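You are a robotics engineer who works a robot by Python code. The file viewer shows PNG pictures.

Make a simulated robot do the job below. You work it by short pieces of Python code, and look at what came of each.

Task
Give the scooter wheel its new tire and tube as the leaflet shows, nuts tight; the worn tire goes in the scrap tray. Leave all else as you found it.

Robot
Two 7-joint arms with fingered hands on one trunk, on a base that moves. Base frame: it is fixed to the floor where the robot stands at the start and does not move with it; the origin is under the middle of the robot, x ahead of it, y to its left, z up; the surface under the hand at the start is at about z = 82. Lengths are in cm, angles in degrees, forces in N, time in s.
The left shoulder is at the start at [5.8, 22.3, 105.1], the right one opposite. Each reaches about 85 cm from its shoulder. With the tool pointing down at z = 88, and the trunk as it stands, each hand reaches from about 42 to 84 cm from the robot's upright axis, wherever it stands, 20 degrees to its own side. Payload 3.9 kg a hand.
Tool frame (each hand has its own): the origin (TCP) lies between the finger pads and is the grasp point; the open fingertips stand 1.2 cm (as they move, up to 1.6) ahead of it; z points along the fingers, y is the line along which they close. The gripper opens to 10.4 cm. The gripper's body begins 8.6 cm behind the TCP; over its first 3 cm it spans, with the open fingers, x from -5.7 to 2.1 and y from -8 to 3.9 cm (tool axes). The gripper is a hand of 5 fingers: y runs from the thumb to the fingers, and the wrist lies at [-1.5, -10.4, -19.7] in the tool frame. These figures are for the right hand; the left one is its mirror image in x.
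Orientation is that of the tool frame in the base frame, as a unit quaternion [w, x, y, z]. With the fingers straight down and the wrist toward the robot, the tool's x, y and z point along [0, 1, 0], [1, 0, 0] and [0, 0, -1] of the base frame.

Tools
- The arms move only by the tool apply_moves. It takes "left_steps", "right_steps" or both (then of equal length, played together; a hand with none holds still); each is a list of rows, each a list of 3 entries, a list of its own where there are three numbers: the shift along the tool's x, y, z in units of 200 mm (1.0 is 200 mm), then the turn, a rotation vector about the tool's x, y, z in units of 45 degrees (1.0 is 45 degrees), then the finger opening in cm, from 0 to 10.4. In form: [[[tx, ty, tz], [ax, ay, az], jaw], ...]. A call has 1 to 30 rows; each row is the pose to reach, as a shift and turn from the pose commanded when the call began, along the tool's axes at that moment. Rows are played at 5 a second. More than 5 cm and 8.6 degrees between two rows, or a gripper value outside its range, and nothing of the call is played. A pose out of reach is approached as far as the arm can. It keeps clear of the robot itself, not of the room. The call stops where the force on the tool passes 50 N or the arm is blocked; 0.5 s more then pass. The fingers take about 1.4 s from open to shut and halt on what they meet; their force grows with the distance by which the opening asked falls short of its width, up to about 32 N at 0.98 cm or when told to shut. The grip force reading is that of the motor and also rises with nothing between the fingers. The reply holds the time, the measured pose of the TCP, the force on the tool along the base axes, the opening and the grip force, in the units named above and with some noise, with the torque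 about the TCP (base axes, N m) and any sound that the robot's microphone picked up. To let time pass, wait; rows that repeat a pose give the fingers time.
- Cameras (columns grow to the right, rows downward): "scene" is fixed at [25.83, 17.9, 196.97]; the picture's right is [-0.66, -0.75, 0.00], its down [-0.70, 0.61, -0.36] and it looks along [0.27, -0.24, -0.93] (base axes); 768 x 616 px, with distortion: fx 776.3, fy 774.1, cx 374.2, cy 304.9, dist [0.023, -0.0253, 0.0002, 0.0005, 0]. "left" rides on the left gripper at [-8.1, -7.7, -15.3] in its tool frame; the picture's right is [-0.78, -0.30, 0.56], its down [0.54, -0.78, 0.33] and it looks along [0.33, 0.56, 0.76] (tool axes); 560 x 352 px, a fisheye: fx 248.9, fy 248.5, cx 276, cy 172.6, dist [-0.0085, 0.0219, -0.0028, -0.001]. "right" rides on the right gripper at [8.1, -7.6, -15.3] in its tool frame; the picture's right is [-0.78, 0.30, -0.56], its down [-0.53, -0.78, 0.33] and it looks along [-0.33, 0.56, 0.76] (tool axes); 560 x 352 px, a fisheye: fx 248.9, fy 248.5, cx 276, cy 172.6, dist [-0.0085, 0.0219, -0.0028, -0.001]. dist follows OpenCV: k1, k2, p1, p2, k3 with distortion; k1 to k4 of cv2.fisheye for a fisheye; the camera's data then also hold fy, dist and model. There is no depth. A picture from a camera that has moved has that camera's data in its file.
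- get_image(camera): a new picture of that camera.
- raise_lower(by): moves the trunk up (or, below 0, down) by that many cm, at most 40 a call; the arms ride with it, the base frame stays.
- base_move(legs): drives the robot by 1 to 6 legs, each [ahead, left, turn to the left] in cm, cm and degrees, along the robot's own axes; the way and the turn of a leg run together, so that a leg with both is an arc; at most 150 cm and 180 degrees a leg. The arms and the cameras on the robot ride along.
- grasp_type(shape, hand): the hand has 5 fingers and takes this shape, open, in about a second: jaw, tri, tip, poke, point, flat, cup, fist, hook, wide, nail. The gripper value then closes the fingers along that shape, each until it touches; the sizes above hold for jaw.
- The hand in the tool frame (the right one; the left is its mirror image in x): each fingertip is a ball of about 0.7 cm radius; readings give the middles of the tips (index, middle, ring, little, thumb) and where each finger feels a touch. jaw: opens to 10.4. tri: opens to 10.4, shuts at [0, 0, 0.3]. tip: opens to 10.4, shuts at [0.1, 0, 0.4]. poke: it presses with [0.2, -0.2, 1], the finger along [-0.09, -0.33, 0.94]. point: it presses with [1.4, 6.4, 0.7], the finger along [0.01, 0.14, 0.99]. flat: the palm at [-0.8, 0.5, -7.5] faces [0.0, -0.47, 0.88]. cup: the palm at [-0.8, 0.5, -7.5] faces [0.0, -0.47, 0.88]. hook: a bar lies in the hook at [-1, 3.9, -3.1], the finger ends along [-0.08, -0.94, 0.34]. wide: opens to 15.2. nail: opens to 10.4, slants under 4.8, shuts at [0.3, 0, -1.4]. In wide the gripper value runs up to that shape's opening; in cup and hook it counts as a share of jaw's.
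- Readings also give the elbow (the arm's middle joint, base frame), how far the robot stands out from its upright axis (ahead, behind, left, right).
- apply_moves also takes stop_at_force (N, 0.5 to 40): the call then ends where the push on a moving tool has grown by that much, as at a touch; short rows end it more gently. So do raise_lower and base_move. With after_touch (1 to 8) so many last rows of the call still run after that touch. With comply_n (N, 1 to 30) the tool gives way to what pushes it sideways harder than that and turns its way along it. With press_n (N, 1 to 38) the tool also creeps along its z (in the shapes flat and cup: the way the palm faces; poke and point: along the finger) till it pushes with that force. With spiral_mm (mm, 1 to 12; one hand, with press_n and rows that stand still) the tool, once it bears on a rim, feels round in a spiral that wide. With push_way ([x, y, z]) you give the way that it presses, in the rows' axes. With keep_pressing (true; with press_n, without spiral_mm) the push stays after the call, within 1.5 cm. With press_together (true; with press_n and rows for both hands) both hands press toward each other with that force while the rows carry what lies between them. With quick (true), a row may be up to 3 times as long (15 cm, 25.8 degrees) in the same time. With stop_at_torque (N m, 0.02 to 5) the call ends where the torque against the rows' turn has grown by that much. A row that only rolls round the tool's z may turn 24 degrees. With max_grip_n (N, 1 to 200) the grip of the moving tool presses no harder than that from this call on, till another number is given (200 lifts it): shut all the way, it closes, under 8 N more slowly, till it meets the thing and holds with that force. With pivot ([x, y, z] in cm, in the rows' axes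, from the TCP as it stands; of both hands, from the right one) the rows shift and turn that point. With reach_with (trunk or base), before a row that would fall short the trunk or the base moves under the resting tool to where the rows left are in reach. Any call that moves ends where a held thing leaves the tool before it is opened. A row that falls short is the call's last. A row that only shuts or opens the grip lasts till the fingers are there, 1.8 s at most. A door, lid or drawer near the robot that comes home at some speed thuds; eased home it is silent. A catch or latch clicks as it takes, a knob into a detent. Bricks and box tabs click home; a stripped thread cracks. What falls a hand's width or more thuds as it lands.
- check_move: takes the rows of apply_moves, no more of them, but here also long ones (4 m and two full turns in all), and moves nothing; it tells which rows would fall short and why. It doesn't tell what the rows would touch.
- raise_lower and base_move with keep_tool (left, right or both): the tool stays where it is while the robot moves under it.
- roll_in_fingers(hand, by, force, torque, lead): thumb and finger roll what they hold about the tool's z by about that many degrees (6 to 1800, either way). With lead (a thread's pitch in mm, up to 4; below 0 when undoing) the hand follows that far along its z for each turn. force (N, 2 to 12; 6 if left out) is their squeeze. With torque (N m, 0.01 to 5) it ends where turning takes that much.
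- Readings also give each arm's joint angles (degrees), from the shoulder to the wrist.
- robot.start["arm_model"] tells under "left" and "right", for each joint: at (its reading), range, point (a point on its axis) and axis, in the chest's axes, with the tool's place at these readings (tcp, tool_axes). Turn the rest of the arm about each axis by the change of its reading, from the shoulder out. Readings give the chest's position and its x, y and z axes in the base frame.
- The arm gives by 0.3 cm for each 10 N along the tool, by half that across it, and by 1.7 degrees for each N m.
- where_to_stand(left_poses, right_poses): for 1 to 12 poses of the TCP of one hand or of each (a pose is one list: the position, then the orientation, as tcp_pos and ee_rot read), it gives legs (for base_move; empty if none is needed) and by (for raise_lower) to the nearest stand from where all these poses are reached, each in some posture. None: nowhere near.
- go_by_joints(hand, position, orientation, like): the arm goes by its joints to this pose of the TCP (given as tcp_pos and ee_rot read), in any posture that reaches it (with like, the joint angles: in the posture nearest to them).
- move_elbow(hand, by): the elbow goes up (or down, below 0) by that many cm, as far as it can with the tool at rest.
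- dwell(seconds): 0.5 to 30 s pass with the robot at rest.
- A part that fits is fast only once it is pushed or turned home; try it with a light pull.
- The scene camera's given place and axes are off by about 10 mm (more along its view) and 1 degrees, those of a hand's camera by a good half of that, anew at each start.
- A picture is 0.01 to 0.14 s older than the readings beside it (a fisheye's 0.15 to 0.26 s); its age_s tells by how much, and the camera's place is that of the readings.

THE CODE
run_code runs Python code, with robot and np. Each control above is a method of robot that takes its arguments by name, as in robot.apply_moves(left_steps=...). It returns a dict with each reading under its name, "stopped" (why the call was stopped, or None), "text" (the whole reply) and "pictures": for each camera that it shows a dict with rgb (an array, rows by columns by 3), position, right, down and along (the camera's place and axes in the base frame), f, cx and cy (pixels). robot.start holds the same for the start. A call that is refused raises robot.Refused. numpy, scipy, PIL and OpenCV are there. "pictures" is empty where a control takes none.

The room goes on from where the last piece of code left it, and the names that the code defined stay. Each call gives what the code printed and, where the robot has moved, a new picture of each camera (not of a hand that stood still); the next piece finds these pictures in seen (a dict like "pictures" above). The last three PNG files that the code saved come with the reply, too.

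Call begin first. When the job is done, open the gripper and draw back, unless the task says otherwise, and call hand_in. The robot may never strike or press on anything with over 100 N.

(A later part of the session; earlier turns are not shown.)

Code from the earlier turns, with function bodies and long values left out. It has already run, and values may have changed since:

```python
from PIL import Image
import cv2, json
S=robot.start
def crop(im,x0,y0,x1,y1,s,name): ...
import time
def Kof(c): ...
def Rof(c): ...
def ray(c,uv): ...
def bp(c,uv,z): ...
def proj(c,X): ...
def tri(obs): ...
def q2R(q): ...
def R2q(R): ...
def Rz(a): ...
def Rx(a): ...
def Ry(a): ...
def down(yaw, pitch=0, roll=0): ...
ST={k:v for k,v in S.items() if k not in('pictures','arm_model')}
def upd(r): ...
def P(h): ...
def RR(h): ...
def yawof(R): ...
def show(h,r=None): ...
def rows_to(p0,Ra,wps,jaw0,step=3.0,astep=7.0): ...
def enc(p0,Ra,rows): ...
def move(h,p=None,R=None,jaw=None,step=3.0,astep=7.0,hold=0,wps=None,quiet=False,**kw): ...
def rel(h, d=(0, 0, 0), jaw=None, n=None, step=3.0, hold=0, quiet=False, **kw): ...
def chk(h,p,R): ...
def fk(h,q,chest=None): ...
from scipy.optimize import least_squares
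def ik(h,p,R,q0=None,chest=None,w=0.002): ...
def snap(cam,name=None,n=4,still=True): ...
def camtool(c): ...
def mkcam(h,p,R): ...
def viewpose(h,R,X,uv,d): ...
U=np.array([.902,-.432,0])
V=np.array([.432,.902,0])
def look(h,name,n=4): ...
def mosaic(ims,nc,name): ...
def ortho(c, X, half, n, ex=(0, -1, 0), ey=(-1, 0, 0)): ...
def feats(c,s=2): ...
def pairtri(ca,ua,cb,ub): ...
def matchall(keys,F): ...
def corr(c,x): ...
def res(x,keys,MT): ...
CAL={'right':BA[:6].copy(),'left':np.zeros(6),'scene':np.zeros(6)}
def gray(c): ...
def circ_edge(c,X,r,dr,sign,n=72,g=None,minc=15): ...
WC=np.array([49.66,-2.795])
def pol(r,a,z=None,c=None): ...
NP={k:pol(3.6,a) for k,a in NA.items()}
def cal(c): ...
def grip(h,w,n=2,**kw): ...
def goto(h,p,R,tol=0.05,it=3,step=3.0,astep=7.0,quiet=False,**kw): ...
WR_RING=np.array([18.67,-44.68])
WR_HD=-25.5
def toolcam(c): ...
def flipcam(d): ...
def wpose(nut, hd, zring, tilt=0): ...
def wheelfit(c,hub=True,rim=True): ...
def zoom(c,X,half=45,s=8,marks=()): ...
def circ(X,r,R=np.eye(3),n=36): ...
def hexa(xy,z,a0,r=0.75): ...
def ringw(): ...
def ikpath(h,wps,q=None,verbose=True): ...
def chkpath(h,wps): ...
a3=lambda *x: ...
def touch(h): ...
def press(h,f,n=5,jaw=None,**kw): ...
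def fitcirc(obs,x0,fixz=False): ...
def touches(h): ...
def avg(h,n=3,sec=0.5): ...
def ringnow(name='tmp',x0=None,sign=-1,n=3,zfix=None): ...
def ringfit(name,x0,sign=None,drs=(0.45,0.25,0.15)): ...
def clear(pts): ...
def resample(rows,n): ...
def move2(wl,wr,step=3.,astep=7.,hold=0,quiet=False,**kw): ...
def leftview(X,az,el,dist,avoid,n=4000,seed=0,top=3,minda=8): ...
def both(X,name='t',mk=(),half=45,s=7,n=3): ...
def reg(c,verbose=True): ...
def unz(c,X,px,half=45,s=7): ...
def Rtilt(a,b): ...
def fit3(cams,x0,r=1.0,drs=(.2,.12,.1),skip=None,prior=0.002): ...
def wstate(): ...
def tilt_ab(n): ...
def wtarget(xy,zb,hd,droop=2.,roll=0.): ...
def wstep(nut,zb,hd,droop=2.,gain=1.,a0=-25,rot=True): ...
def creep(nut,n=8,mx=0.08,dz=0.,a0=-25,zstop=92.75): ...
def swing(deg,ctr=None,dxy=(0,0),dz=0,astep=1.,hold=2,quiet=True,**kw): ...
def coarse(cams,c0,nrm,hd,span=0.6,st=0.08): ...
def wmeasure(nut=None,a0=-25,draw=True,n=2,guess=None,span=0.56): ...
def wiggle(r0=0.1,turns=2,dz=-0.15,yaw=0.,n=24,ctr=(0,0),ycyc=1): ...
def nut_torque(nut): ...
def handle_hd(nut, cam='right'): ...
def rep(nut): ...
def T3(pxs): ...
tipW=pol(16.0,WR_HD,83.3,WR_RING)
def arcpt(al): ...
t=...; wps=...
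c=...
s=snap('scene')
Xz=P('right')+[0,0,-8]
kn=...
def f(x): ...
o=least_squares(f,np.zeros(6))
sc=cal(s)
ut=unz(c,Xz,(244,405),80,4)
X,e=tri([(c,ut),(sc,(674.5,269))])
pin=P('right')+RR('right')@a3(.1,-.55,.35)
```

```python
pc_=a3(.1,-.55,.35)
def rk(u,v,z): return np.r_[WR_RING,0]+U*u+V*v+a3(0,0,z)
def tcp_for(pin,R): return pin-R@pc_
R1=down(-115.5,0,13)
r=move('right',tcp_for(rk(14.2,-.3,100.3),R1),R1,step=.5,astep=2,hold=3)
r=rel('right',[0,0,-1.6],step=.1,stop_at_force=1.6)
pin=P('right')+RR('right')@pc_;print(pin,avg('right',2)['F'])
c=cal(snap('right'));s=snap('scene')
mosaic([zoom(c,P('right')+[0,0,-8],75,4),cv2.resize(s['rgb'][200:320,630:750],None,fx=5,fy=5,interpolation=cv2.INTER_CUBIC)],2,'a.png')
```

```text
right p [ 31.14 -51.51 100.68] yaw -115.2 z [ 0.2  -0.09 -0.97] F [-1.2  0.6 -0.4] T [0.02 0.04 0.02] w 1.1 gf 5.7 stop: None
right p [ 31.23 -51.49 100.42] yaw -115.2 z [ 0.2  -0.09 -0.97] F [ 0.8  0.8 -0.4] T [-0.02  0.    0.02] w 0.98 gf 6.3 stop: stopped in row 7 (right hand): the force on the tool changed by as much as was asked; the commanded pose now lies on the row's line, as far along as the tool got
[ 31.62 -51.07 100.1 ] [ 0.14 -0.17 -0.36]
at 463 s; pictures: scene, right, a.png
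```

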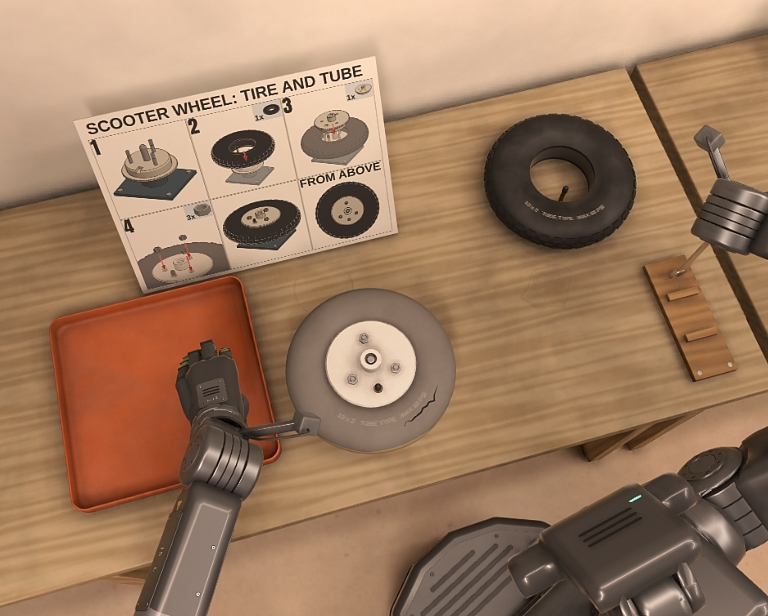

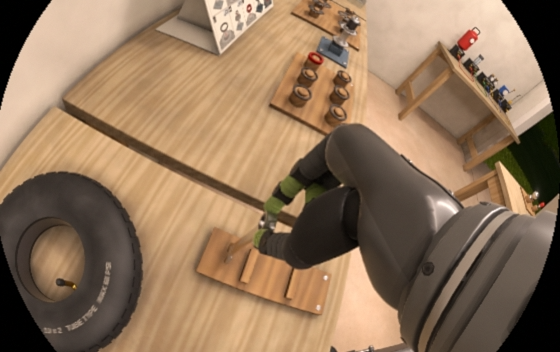

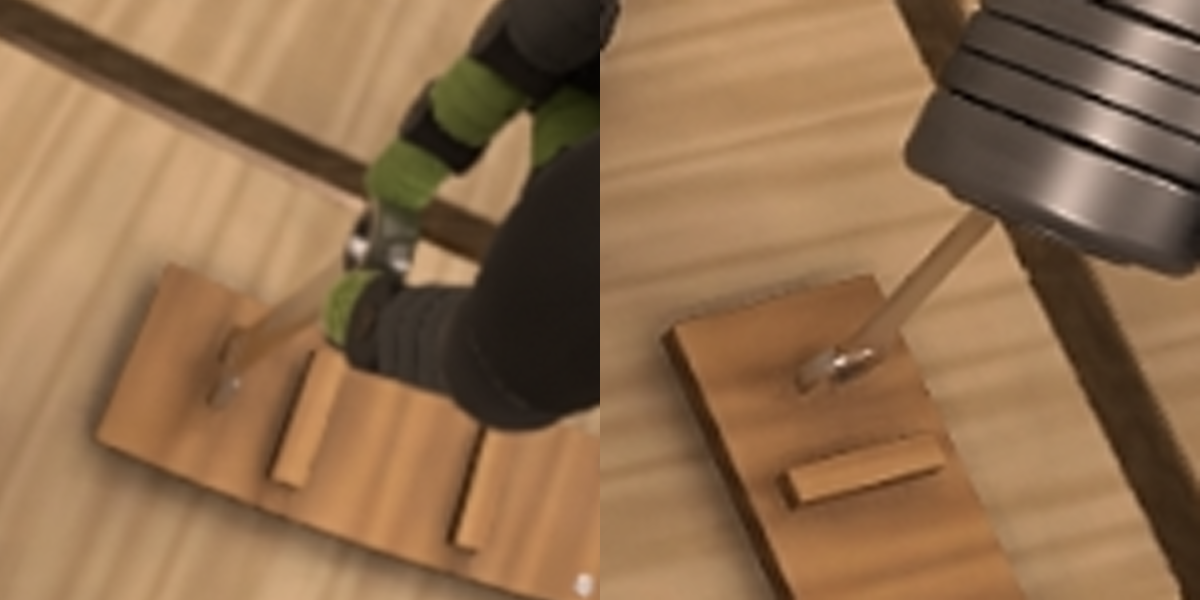

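```python
R1=down(-115.5,0,5)
r=move('right',tcp_for(rk(15.2,-.2,100.2),R1),R1,step=.4,astep=2,hold=4)
r=rel('right',[0,0,-1.4],step=.12,stop_at_force=2.5)
pin=P('right')+RR('right')@pc_;L=pin[2]-83.2;print(pin,L,avg('right',2)['F'])
if r['stopped'] and 15.7<L<16.6:
    wps=[]
    for al in(87,83,78,72,66,60,52,45):
        rol=5-35*min(1,(90-al)/70);R1=down(-115.5,0,rol);wps.append((tcp_for(rk(15.0-L*np.cos(np.radians(al)),-.2,83.2+L*np.sin(np.radians(al))),R1),R1))
    r=move('right',wps=wps,step=.6,astep=3,hold=2,stop_at_force=4);print(touch('right'))
c=cal(snap('right'));s=snap('scene')
mosaic([zoom(c,P('right')+[3,-1.5,-6],75,4),cv2.resize(s['rgb'][220:340,630:750],None,fx=5,fy=5,interpolation=cv2.INTER_CUBIC)],2,'a.png')
```

```text
right p [ 31.74 -51.83 100.45] yaw -115.9 z [ 0.08 -0.04 -1.  ] F [-0.1 -0.5  0. ] T [-0.01 -0.01 -0.02] w 1.05 gf 5.9 stop: None
right p [ 31.74 -51.84 100.41] yaw -115.9 z [ 0.08 -0.04 -1.  ] F [ 0.3 -0.2  0.5] T [ 0.01  0.   -0.03] w 0.97 gf 5.9 stop: stopped in row 4 (right hand): the force on the tool changed by as much as was asked; the commanded pose now lies on the row's line, as far along as the tool got
[ 32.1  -51.4  100.07] 16.87005356654059 [ 0.03  0.06 -0.01]
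at 467 s; pictures: scene, right, a.png
```

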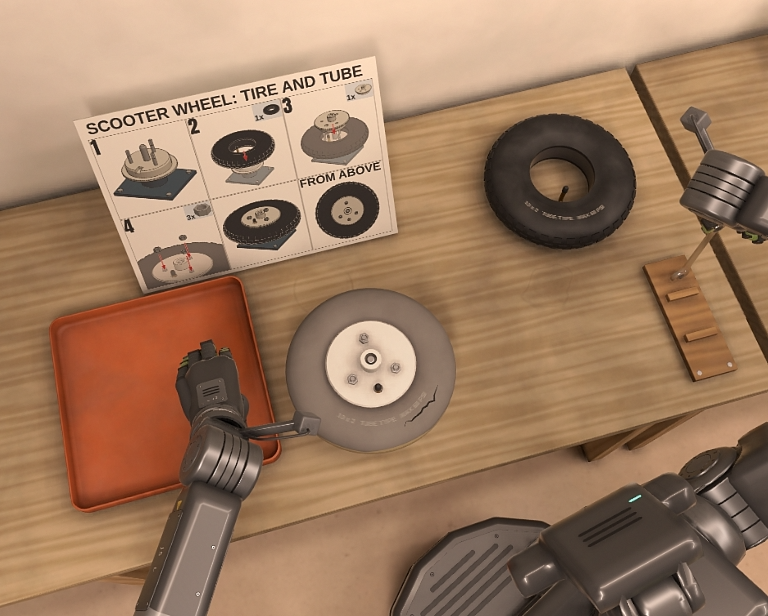

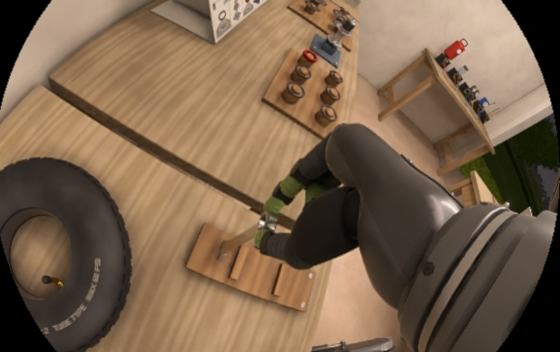

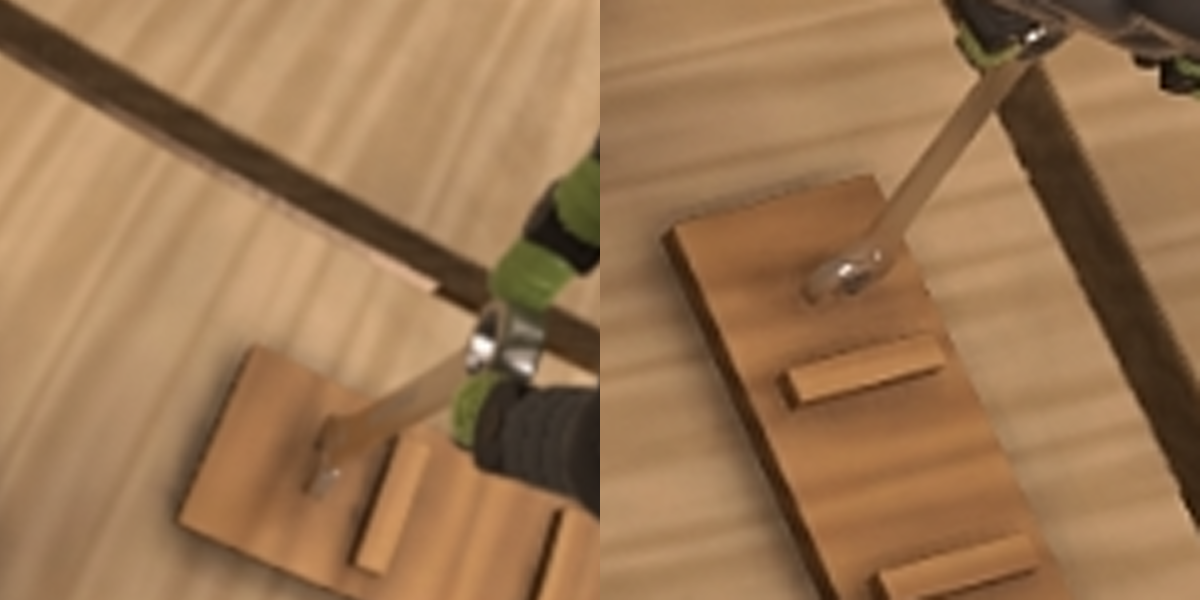

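```python
L=16.85;R1=down(-115.5,0,14)
move('right',P('right')+[0,0,.8],step=.4,hold=1,quiet=True)
move('right',tcp_for(rk(15.9,-.2,100.8),R1),R1,step=.4,astep=2,hold=4)
wps=[(tcp_for(rk(15.5,-.2,100.15),R1),R1)]
for al in(85,80,74,67,60,52,45):
    rol=14-44*min(1,(90-al)/70);R1=down(-115.5,0,rol);wps.append((tcp_for(rk(15.6-L*np.cos(np.radians(al)),-.2,83.15+L*np.sin(np.radians(al))),R1),R1))
r=move('right',wps=wps,step=.6,astep=3,hold=2,stop_at_force=5);print(touch('right'))
c=cal(snap('right'));s=snap('scene')
mosaic([zoom(c,P('right')+[3,-1.5,-6],75,4),cv2.resize(s['rgb'][220:340,630:750],None,fx=5,fy=5,interpolation=cv2.INTER_CUBIC)],2,'a.png')
```

```text
right p [ 32.61 -52.19 100.92] yaw -115.6 z [ 0.21 -0.1  -0.97] F [-0.1  0.2 -1.1] T [-0.02 -0.01  0.02] w 1.01 gf 6.4 stop: None
right p [ 28.63 -50.32 100.23] yaw -115.3 z [ 0.07 -0.04 -1.  ] F [0.3 0.6 0.8] T [ 0.03  0.   -0.03] w 1.12 gf 5.9 stop: stopped in row 12 (right hand): the force on the tool changed by as much as was asked; the commanded pose now lies on the row's line, as far along as the tool got
right_touch: [[0.08, 0.4, 0.45], -, -, -, [-0.1, -1.54, 0.32]]
at 473 s; pictures: scene, right, a.png
```

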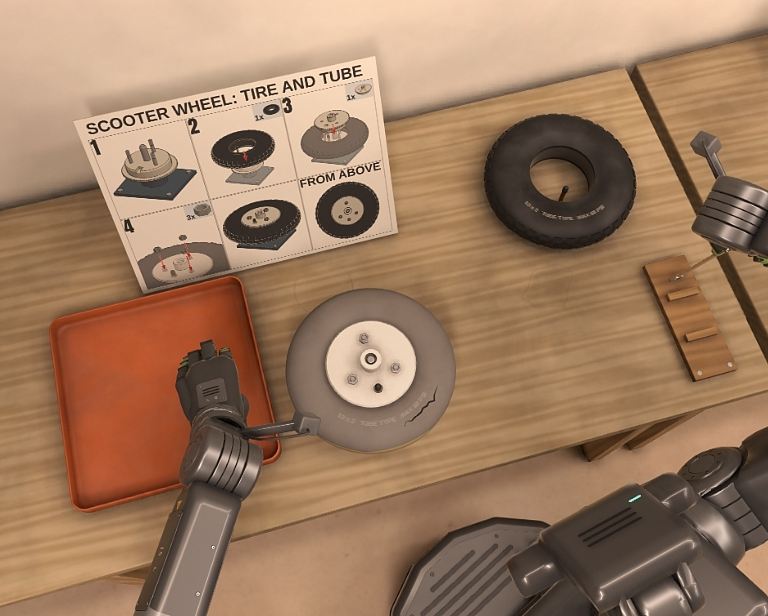

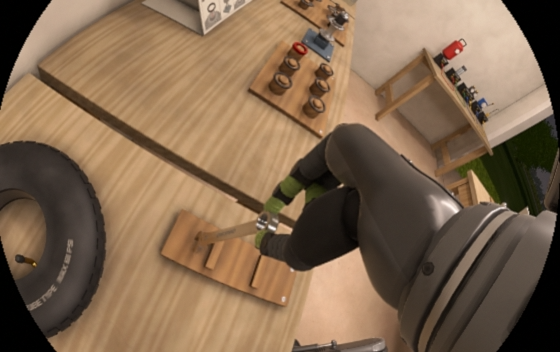

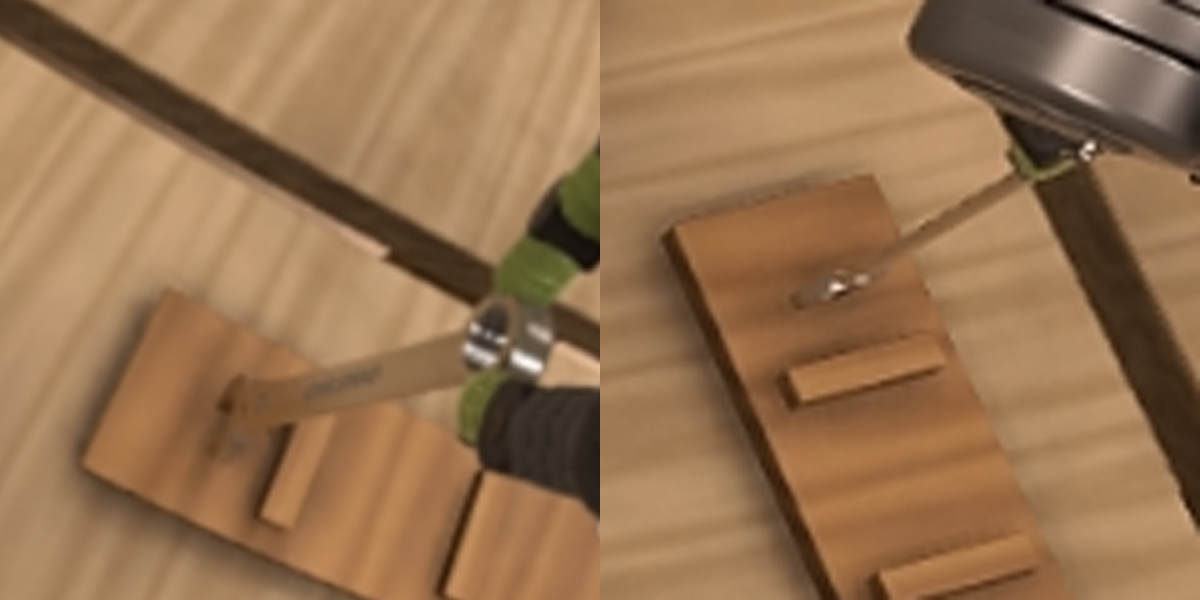

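```python
pin=P('right')+RR('right')@pc_;pu=(pin[:2]-WR_RING)@U[:2];print(pu,pin[2]);L=np.hypot(13.6-pu,pin[2]-83.2);print(L)
wps=[]
for al,tu in((78,13.5),(72,13.5),(65,13.5),(57,13.5),(48,13.6),(38,14.2),(28,15.0),(19,15.7)):
    rol=4-36*min(1,(83-al)/60);R1=down(-115.5,0,rol);wps.append((tcp_for(rk(tu-L*np.cos(np.radians(al)),-.1,83.2+L*np.sin(np.radians(al))),R1),R1))
r=move('right',wps=wps,step=.6,astep=3,hold=2,stop_at_force=5);print(touch('right'))
c=cal(snap('right'));s=snap('scene')
mosaic([zoom(c,P('right')+[5,-2.5,-3],75,4),cv2.resize(s['rgb'][250:370,630:750],None,fx=5,fy=5,interpolation=cv2.INTER_CUBIC)],2,'a.png')
```

```text
11.546329253633461 99.88833661572791
16.81422441072815
right p [ 18.24 -45.07  88.92] yaw -115.3 z [-0.49  0.23 -0.84] F [ 0.1 -0.1 -0.2] T [ 0.    0.02 -0.03] w 1.07 gf 2.9 stop: None
right_touch: [[0.07, 0.39, 0.41], -, -, -, [-0.13, -1.39, 0.42]]
at 481 s; pictures: scene, right, a.png
```

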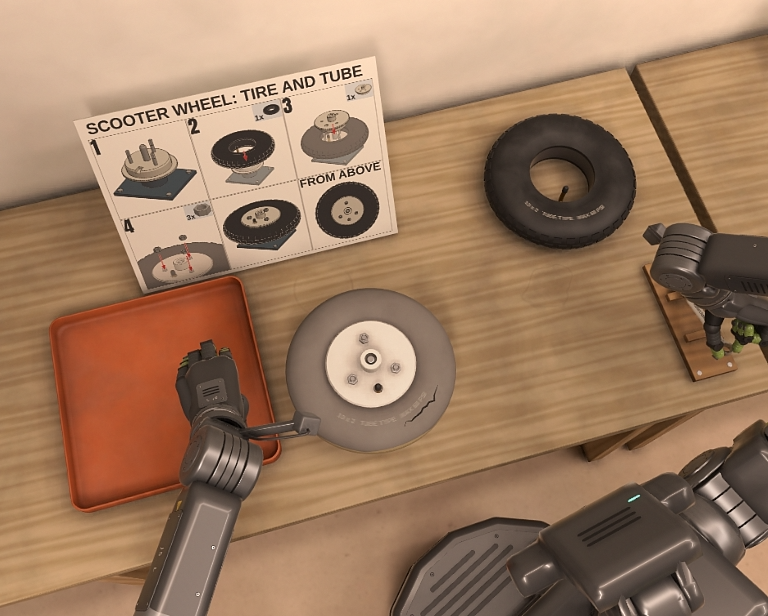

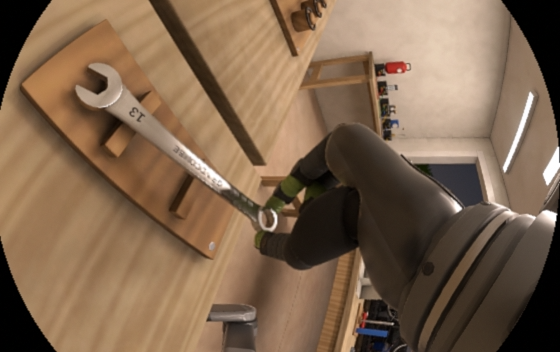

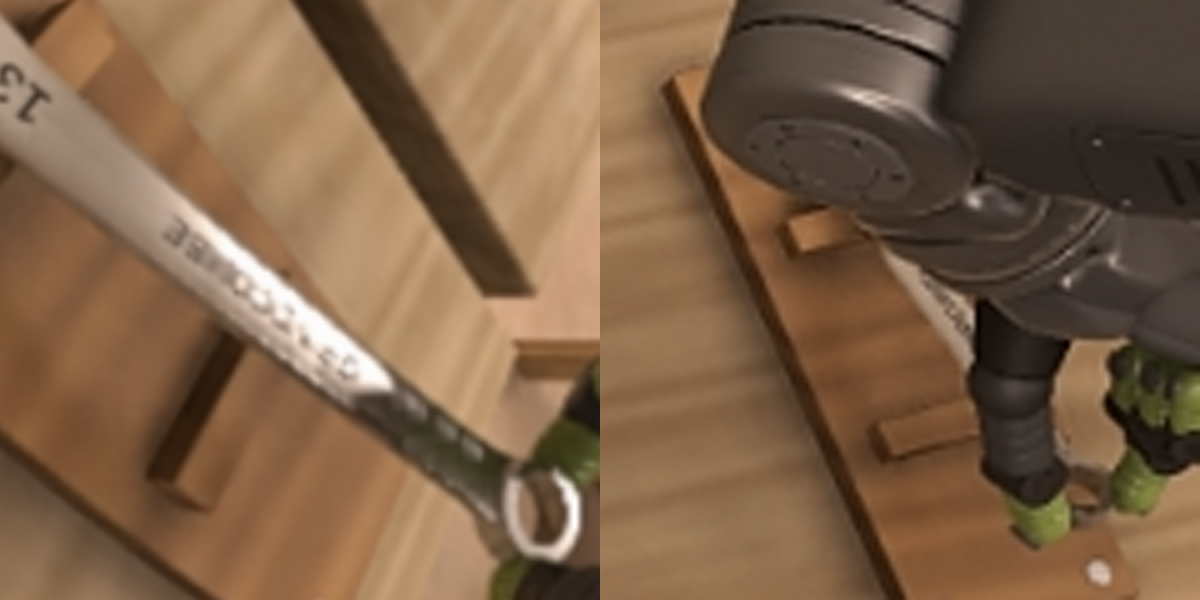

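```python
R1=down(-115.5,0,-32)
r=move('right',wps=[(tcp_for(rk(-.6,0,86.3),R1),R1),(tcp_for(rk(-.6,0,84.55),R1),R1)],step=.4,hold=2,stop_at_force=3);print(touch('right'))
grip('right',4.5,3,max_grip_n=200);show('right')
move('right',wps=[(P('right')+[1,-.5,3],R1),(a3(27,-47,93),down(-112,0,-10))],step=1.5,astep=5);print(ST['right_joint angles'])
r=move('right',wps=[(a3(36,-42,95),down(-70)),(a3(42,-33,96),down(-20)),(a3(44,-26,99),down(0))]);print(ST['right_joint angles'])
```

```text
right p [ 17.85 -45.18  84.94] yaw -115.4 z [-0.48  0.23 -0.85] F [ 0.7  1.1 -0.2] T [-0.01  0.    0.03] w 1.07 gf 2.8 stop: None
right_touch: [[0.06, 0.42, 0.42], -, -, -, [-0.11, -1.49, 0.38]]
right p [ 17.87 -45.19  84.93] yaw -115.4 z [-0.48  0.23 -0.85] F [-0.3 -0.3  0.8] T [ 0.01 -0.01  0.01] w 4.61 gf 0.1 stop: None
right p [ 27.07 -46.96  92.91] yaw -112.1 z [-0.16  0.06 -0.99] F [-0.2 -0.2  0.1] T [ 0.01  0.02 -0.02] w 4.61 gf 0.0 stop: None
[19.2, 134.4, -11.7, 126.7, 106.3, -96.9, 132.7]
right p [ 44.15 -26.05  98.93] yaw -0.3 z [-0.  0. -1.] F [ 0.1 -0.7 -1.3] T [-0.03  0.03  0.  ] w 4.61 gf 0.1 stop: None
[4.7, 127.5, 27.9, 126.8, 99.3, -57.3, 57.1]
at 493 s; pictures: scene, right
```

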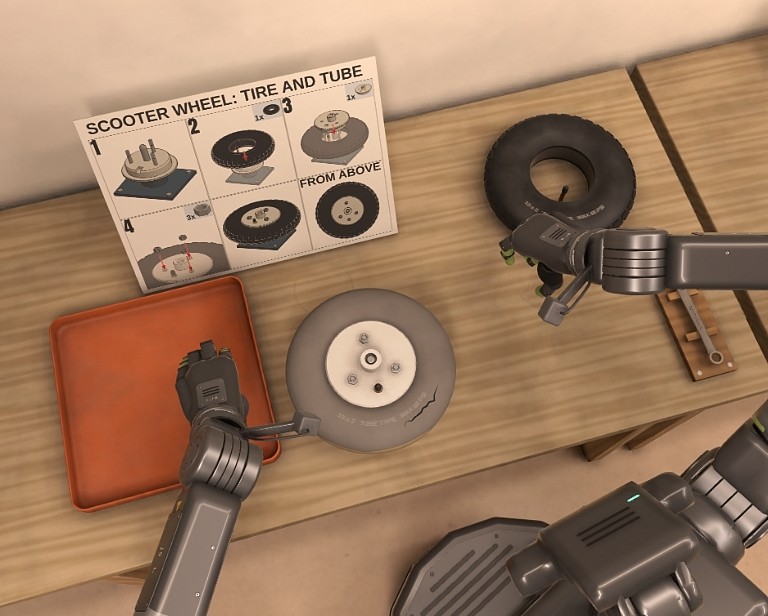

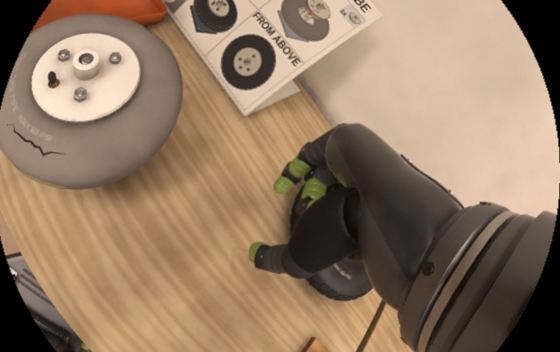

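```python
move('right',a3(27,-47,96),down(30));print(ST['right_joint angles'],ST['right_elbow'])
for i in range(5):
    q=ST['right_joint angles']
    if q[0]>70 and q[1]>90: break
    r=upd(robot.move_elbow(hand='right',by=-5));print(ST['right_elbow'],ST['right_joint angles'],r['stopped'])
move('right',wps=[(a3(38,-36,97),down(30)),(a3(50,-14,99),down(30))]);print(ST['right_joint angles'],ST['right_elbow'])
```

```text
right p [ 26.88 -46.9   95.98] yaw 30.3 z [ 0.  0. -1.] F [-0.2 -1.3  0.7] T [-0.02  0.    0.  ] w 4.61 gf 0.1 stop: None
[-4.9, 62.7, 76.0, 118.4, 104.1, -115.6, -14.2] [3.67, -52.06, 89.18]
[3.67, -52.06, 89.18] [-4.9, 62.6, 76.0, 118.4, 104.1, -115.6, -14.2] None
[3.67, -52.06, 89.18] [-4.9, 62.6, 76.0, 118.4, 104.1, -115.6, -14.2] None
[3.67, -52.06, 89.18] [-4.9, 62.6, 76.0, 118.4, 104.1, -115.6, -14.2] None
[3.67, -52.06, 89.18] [-4.9, 62.6, 76.0, 118.4, 104.1, -115.6, -14.2] None
[3.67, -52.06, 89.18] [-4.9, 62.6, 76.0, 118.4, 104.1, -115.6, -14.2] None
right p [ 50.02 -14.04  99.18] yaw 30.1 z [-0. -0. -1.] F [-0.2 -0.7  0.3] T [ 0.02 -0.01  0.01] w 4.61 gf 0.0 stop: None
[-31.0, 132.8, 63.1, 112.1, 102.4, -56.1, 33.0] [23.75, -44.9, 118.82]
at 503 s; pictures: scene, right
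```

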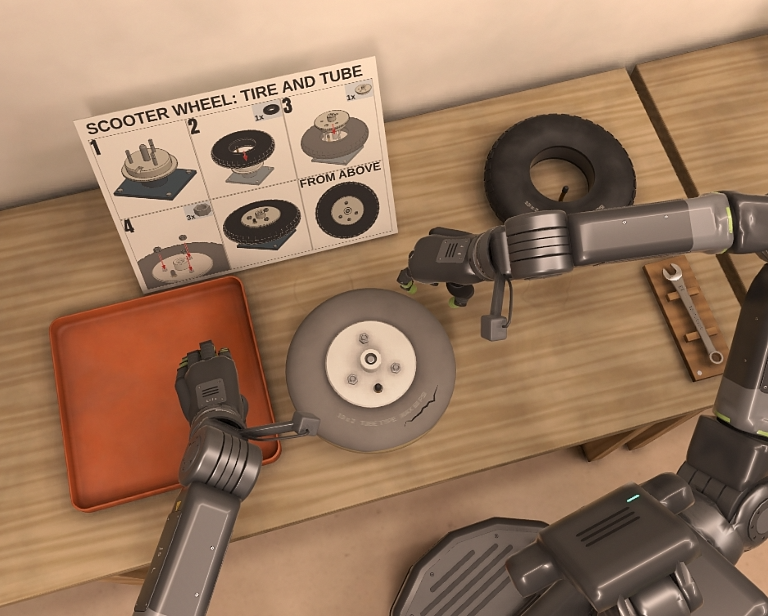

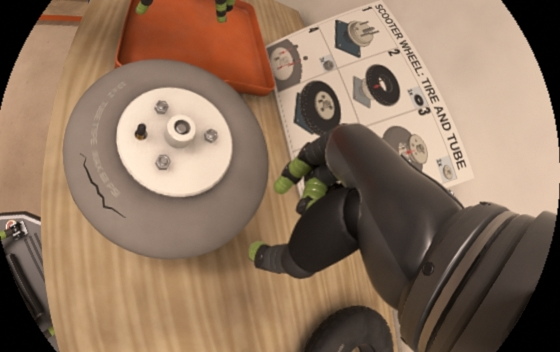

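```python
move('right',wps=[(a3(38,-36,99),down(30)),(a3(30,-44,98),down(30))]);print(ST['right_joint angles'],ST['right_elbow'])
pt=a3(50,-14,104);q,e=ik('right',pt,down(30),np.array([83,40,-50,100,65,-90,20.]));print(q,e)
try:
    r=upd(robot.go_by_joints(hand='right',position=[float(v) for v in pt],orientation=R2q(down(30)),like=[float(x) for x in q]));print(ST['right_joint angles'],r['stopped'])
except robot.Refused as ex: print('refused',ex)
```

```text
right p [ 29.92 -44.15  97.66] yaw 29.6 z [ 0.  0. -1.] F [0.2 0.3 0. ] T [0.02 0.01 0.01] w 4.61 gf 0.0 stop: None
[-10.6, 69.4, 74.4, 119.6, 105.8, -106.4, -8.5] [3.74, -53.35, 93.15]
[  98.82   36.73  -43.19  106.38   77.49 -103.73   31.08] 0.000319833558060509
[112.6, 44.0, -61.1, 106.6, 87.2, -91.6, 33.5] None
at 512 s; pictures: scene, right
```

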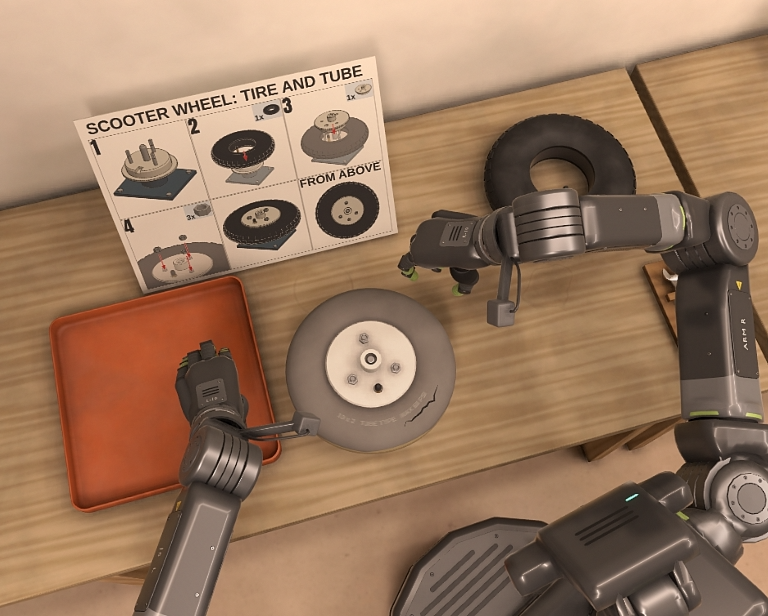

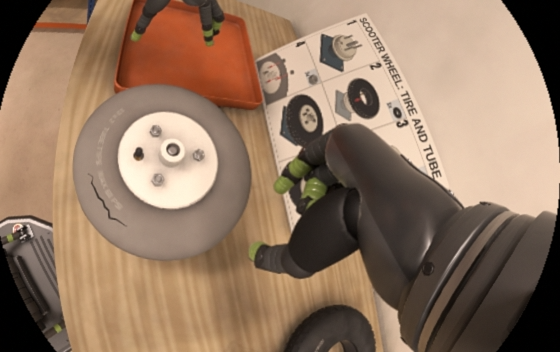

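```python
upd(robot.grasp_type(shape='nail',hand='right'));grip('right',2.6)
NC={'right':a3(.27,-.04,-1.45),'left':a3(-.27,-.04,-1.45)}
def npose(h,xy,zball,R,shift=np.zeros(3)): return np.r_[xy[:2],zball]-R@NC[h]-shift
R=down(45)
move('right',npose('right',NP['A'],99,R),R)
move('right',npose('right',NP['A'],95.2,R),R,step=1,hold=3)
c=reg(cal(look('right','n0')))
move('right',npose('right',NP['A'],93.6,R,c['shift']),R,step=.4,hold=3,stop_at_force=3)
c=reg(cal(look('right','n1')));print('pinch off',P('right')+RR('right')@NC['right']+c['shift']-np.r_[NP['A'],93.0],ST['right_joint angles'])
both(np.r_[NP['A'],93],'t',half=50,s=6);
```

```text
right p [53.4  -4.36 97.41] yaw 45.2 z [-0. -0. -1.] F [-0.3 -0.1  0.5] T [-0.01 -0.03  0.  ] w 2.59 gf 0.1 stop: None
right p [52.9  -4.4  93.88] yaw 45.1 z [ 0.01  0.   -1.  ] F [-0.2  0.4 -0.7] T [-0.01 -0.01  0.  ] w 2.59 gf 0.0 stop: None
reg right [ 0.02  0.11 -0.13] res 0.015
right p [53.17 -4.58 92.19] yaw 44.9 z [-0. -0. -1.] F [ 0.3 -0.5 -0.2] T [-0.03  0.03  0.02] w 2.59 gf 0.0 stop: None
reg right [-0.03 -0.03 -0.04] res 0.012
pinch off [ 0.01 -0.14  0.61] [99.0, 33.9, -67.9, 104.0, 77.4, -76.7, 24.2]
at 521 s; pictures: scene, right, a.png
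```

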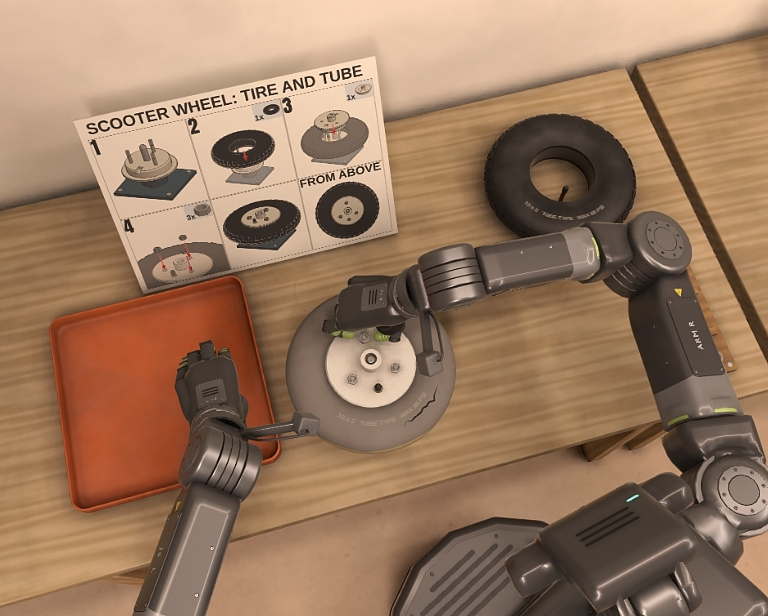

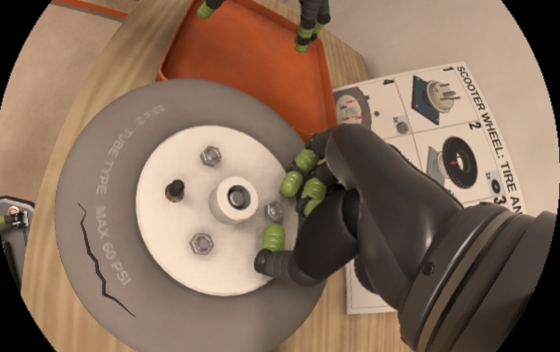

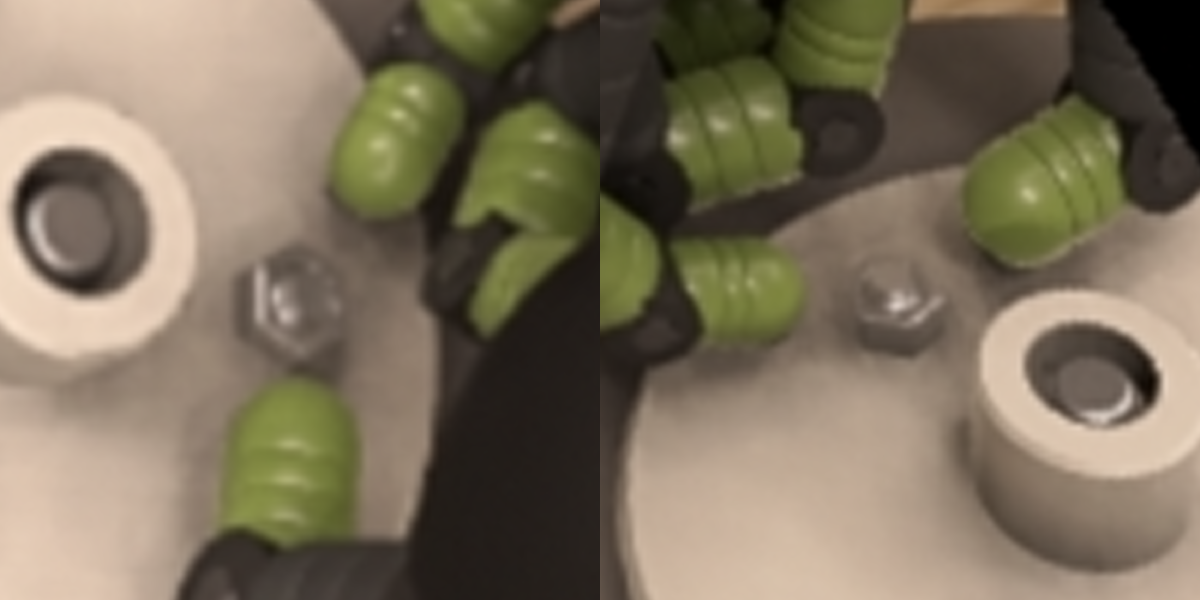

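```python
rel('right',[0,0.1,-0.35],step=.2,hold=1,quiet=True);press('right',2,6)
rel('right',[0,0,0.12],hold=2)
r=upd(robot.roll_in_fingers(hand='right',by=-360,lead=-1.25));print(r['text'][:r['text'].find('left_tcp')]);t=r['text'];print(t[t.find('right_tcp'):t.find('right_joint')]);print([ (k,v) for k,v in r.items() if k not in S and k!='pictures'])
both(np.r_[NP['A'],93],'t',half=35,s=8);
```

```text
right p [53.27 -4.65 91.61] yaw 44.9 z [-0.  0. -1.] F [ 1.  -0.5  3.1] T [ 0.04 -0.03  0.01] w 2.63 gf 0.0 stop: None
right_touch: [[0.55, 1.58, -0.73], -, -, -, -]
right p [53.28 -4.67 91.65] yaw 45.0 z [-0. -0. -1.] F [-0.6  0.6  1.5] T [ 0.03 -0.03  0.04] w 2.62 gf 0.0 stop: None
time: 538.4

right_tcp_pos: [53.05, -3.42, 92.29]
right_ee_rot: [-0.004, -0.357, 0.934, 0.003]
right_wrist_force: [0.2, 2.2, 2.4]
right_mean force: [-0.97, 3.68, 0.38]
right_wrist_torque: [-0.03, 0.02, 0.0]
right_gripper_width: 0.03
right_gripper_force: 8.7
right_shape: nail
right_fingertips: [[0.41, 0.49, -1.27], [-0.87, -0.32, -5.9], [-2.44, -0.36, -6.53], [-3.7, -0.6, -7.12], [0.24, -0.45, -1.72]]

[('left_mean force', [-0.07, 0.09, 0.21]), ('right_mean force', [-0.97, 3.68, 0.38]), ('fingers rolled', -80.0), ('strokes', 2)]
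at 538 s; pictures: scene, right, a.png
```

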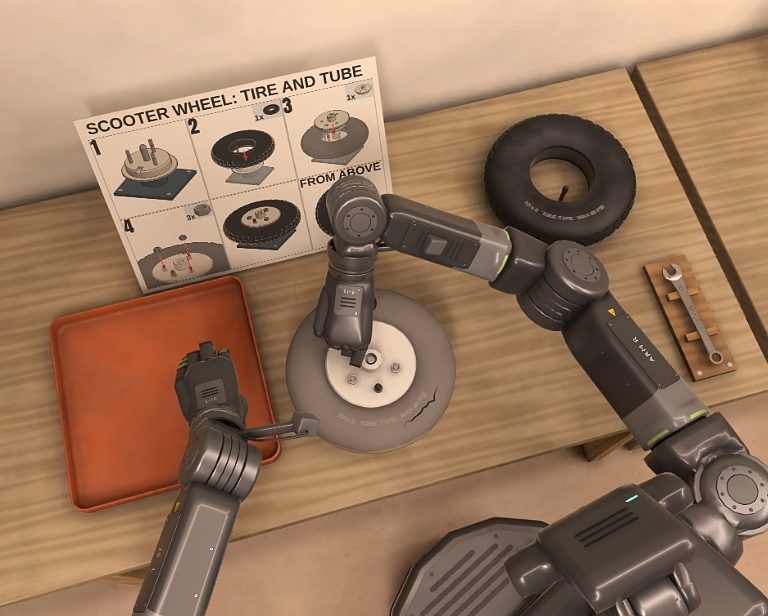

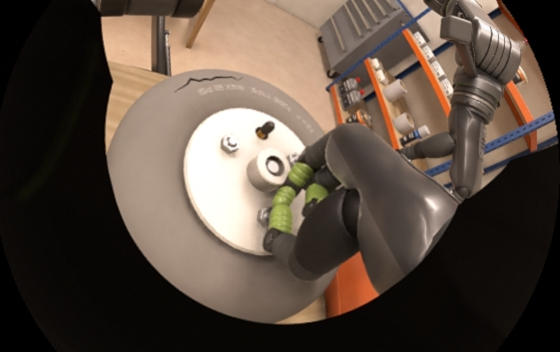

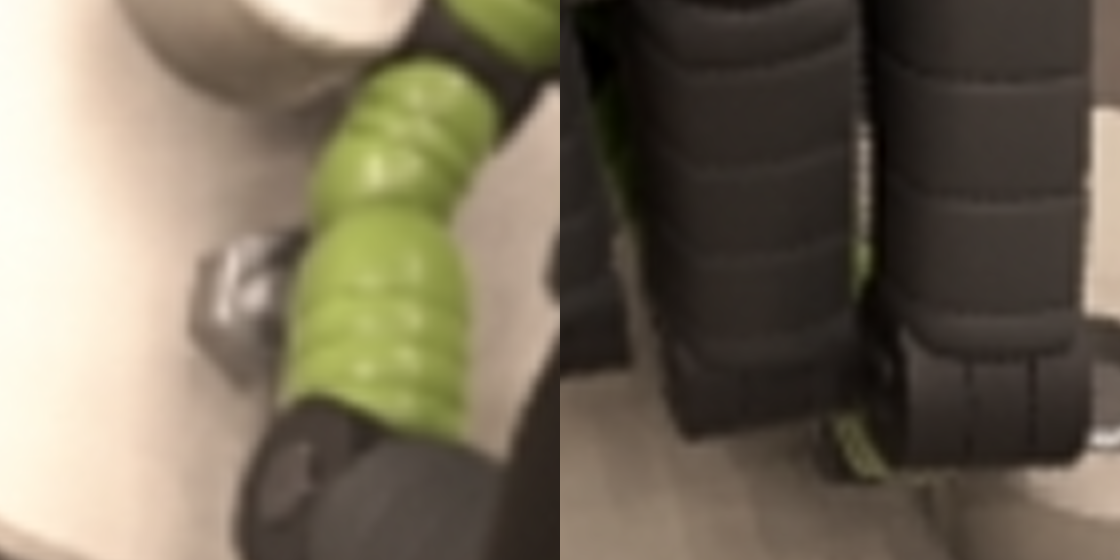

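```python
print(t[t.find('right_joint'):]);print(r['stopped'])
rel('right',[0.1,0.2,3.5],step=.5,hold=1,stop_at_force=8)
grip('right',2.6,2)
move('right',a3(53,-4.5,97),down(45));print(ST['right_joint angles'])
both(np.r_[NP['A'],93],'t',half=35,s=8);
```

```text
right_joint angles: [97.3, 12.8, -58.6, 60.8, 109.9, -108.2, -74.4]
right_elbow: [39.3, -28.0, 100.55]
trunk travel left (down, up): [-15.0, 24.2]
robot x, y, heading: [0.11, -0.12, 0.1]
stands out: [67.6, 43.2, 52.1, 35.9]
chest position: [3.22, 0.12, 102.86]
chest axes: [[0.9779, -0.0003, -0.2091], [0.0, 1.0, -0.0012], [0.2091, 0.0011, 0.9779]]
fingers rolled: -80.0
strokes: 2
stopped: the grip shut on nothing
the grip shut on nothing
right p [53.32 -3.28 95.84] yaw 131.8 z [-0.01  0.   -1.  ] F [ 0.1  0.3 -0.1] T [0.   0.01 0.  ] w 2.52 gf 0.2 stop: None
right p [53.09 -4.63 96.89] yaw 45.1 z [-0.  0. -1.] F [-0.2  0.4 -0.4] T [-0.04  0.    0.01] w 2.53 gf 0.0 stop: None
[110.3, 34.2, -74.3, 100.9, 86.5, -74.5, 24.0]
at 544 s; pictures: scene, right, a.png
```

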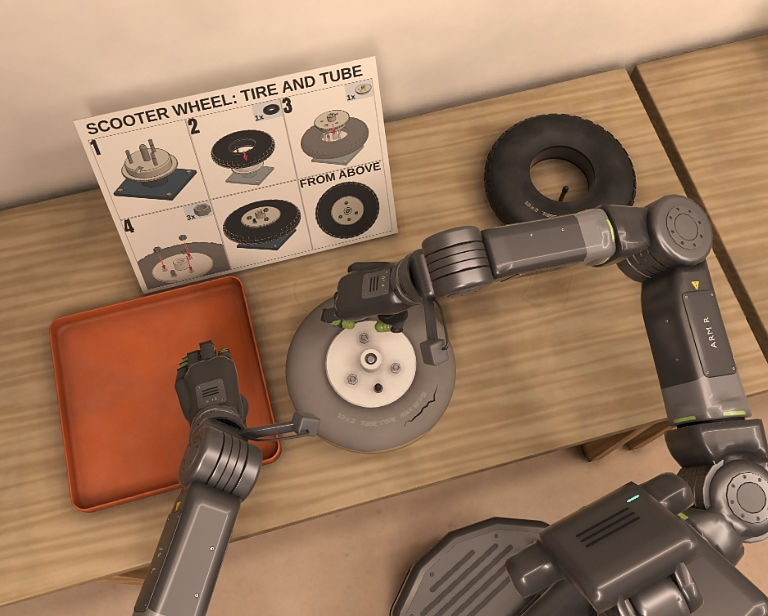

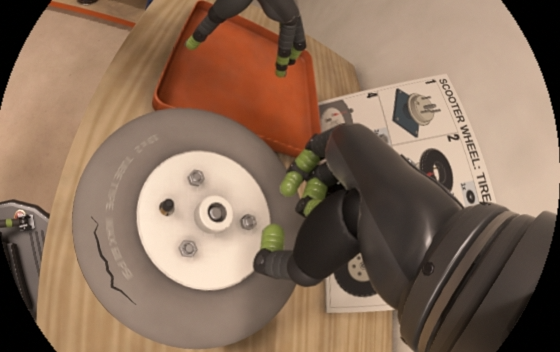

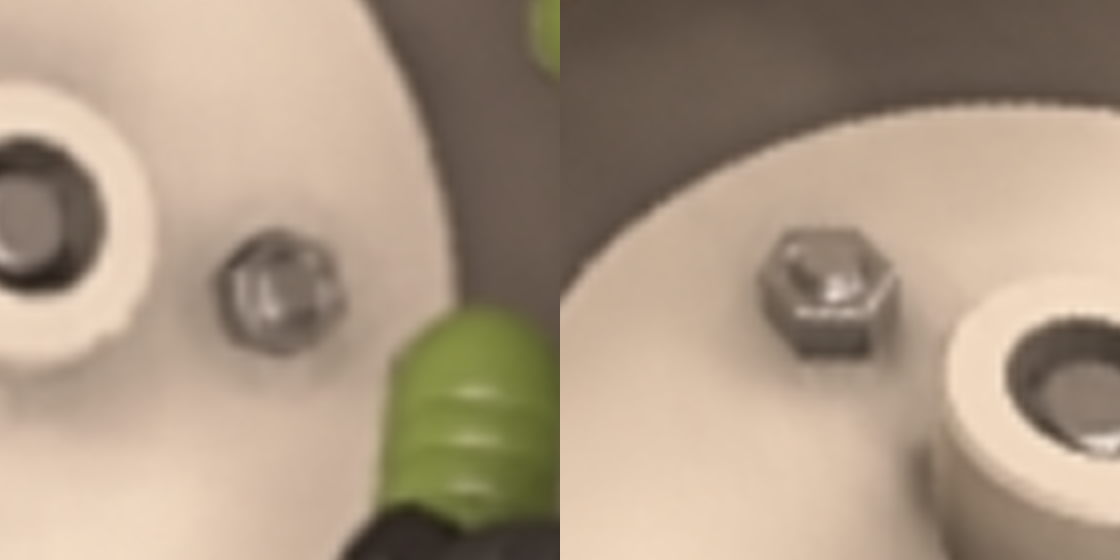

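```python
def seat_pinch(h,xy,yaw,zb=93.1,name='t'):
    R=down(yaw);move(h,npose(h,xy,95.2,R),R,step=1.5,hold=3,quiet=True)
    c=reg(cal(look(h,name,2)),False)
    move(h,npose(h,xy,zb+.5,R,c['shift']),R,step=.4,hold=3,stop_at_force=3,quiet=True)
    c=reg(cal(look(h,name,2)),False);d=np.r_[xy,zb]-(P(h)+RR(h)@NC[h]+c['shift'])
    rel(h,d,step=.2,hold=3,quiet=True)
    c=reg(cal(look(h,name,2)),False);d=np.r_[xy,zb]-(P(h)+RR(h)@NC[h]+c['shift']);print('pinch to go',d,'shift',c['shift'],ST[h+'_mean force']);return c
seat_pinch('right',NP['A'],35)
t0=ST['time'];w0=time.time()
r=upd(robot.roll_in_fingers(hand='right',by=-45));show('right');print(r['fingers rolled'],r['strokes'],ST['time']-t0,time.time()-w0,ST['right_fingertips'])
both(np.r_[NP['A'],93],'t',half=35,s=8)
```

```text
pinch to go [-0.03 -0.04 -0.13] shift [ 0.02  0.16 -0.09] [0.31, 1.44, 2.59]
right p [53.1  -4.66 91.64] yaw 35.1 z [ 0. -0. -1.] F [ 0.3 -0.5  1.4] T [ 0.01 -0.04  0.02] w 1.4 gf 5.7 stop: the grip shut on nothing
0.0 0 2.2999999999999545 8.92490553855896 [[0.31, 1.28, -1.44], [-0.85, -0.3, -5.46], [-2.52, -0.72, -6.21], [-3.62, -0.8, -6.69], [0.14, -1.14, -1.59]]
at 552 s; pictures: scene, right, a.png
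```

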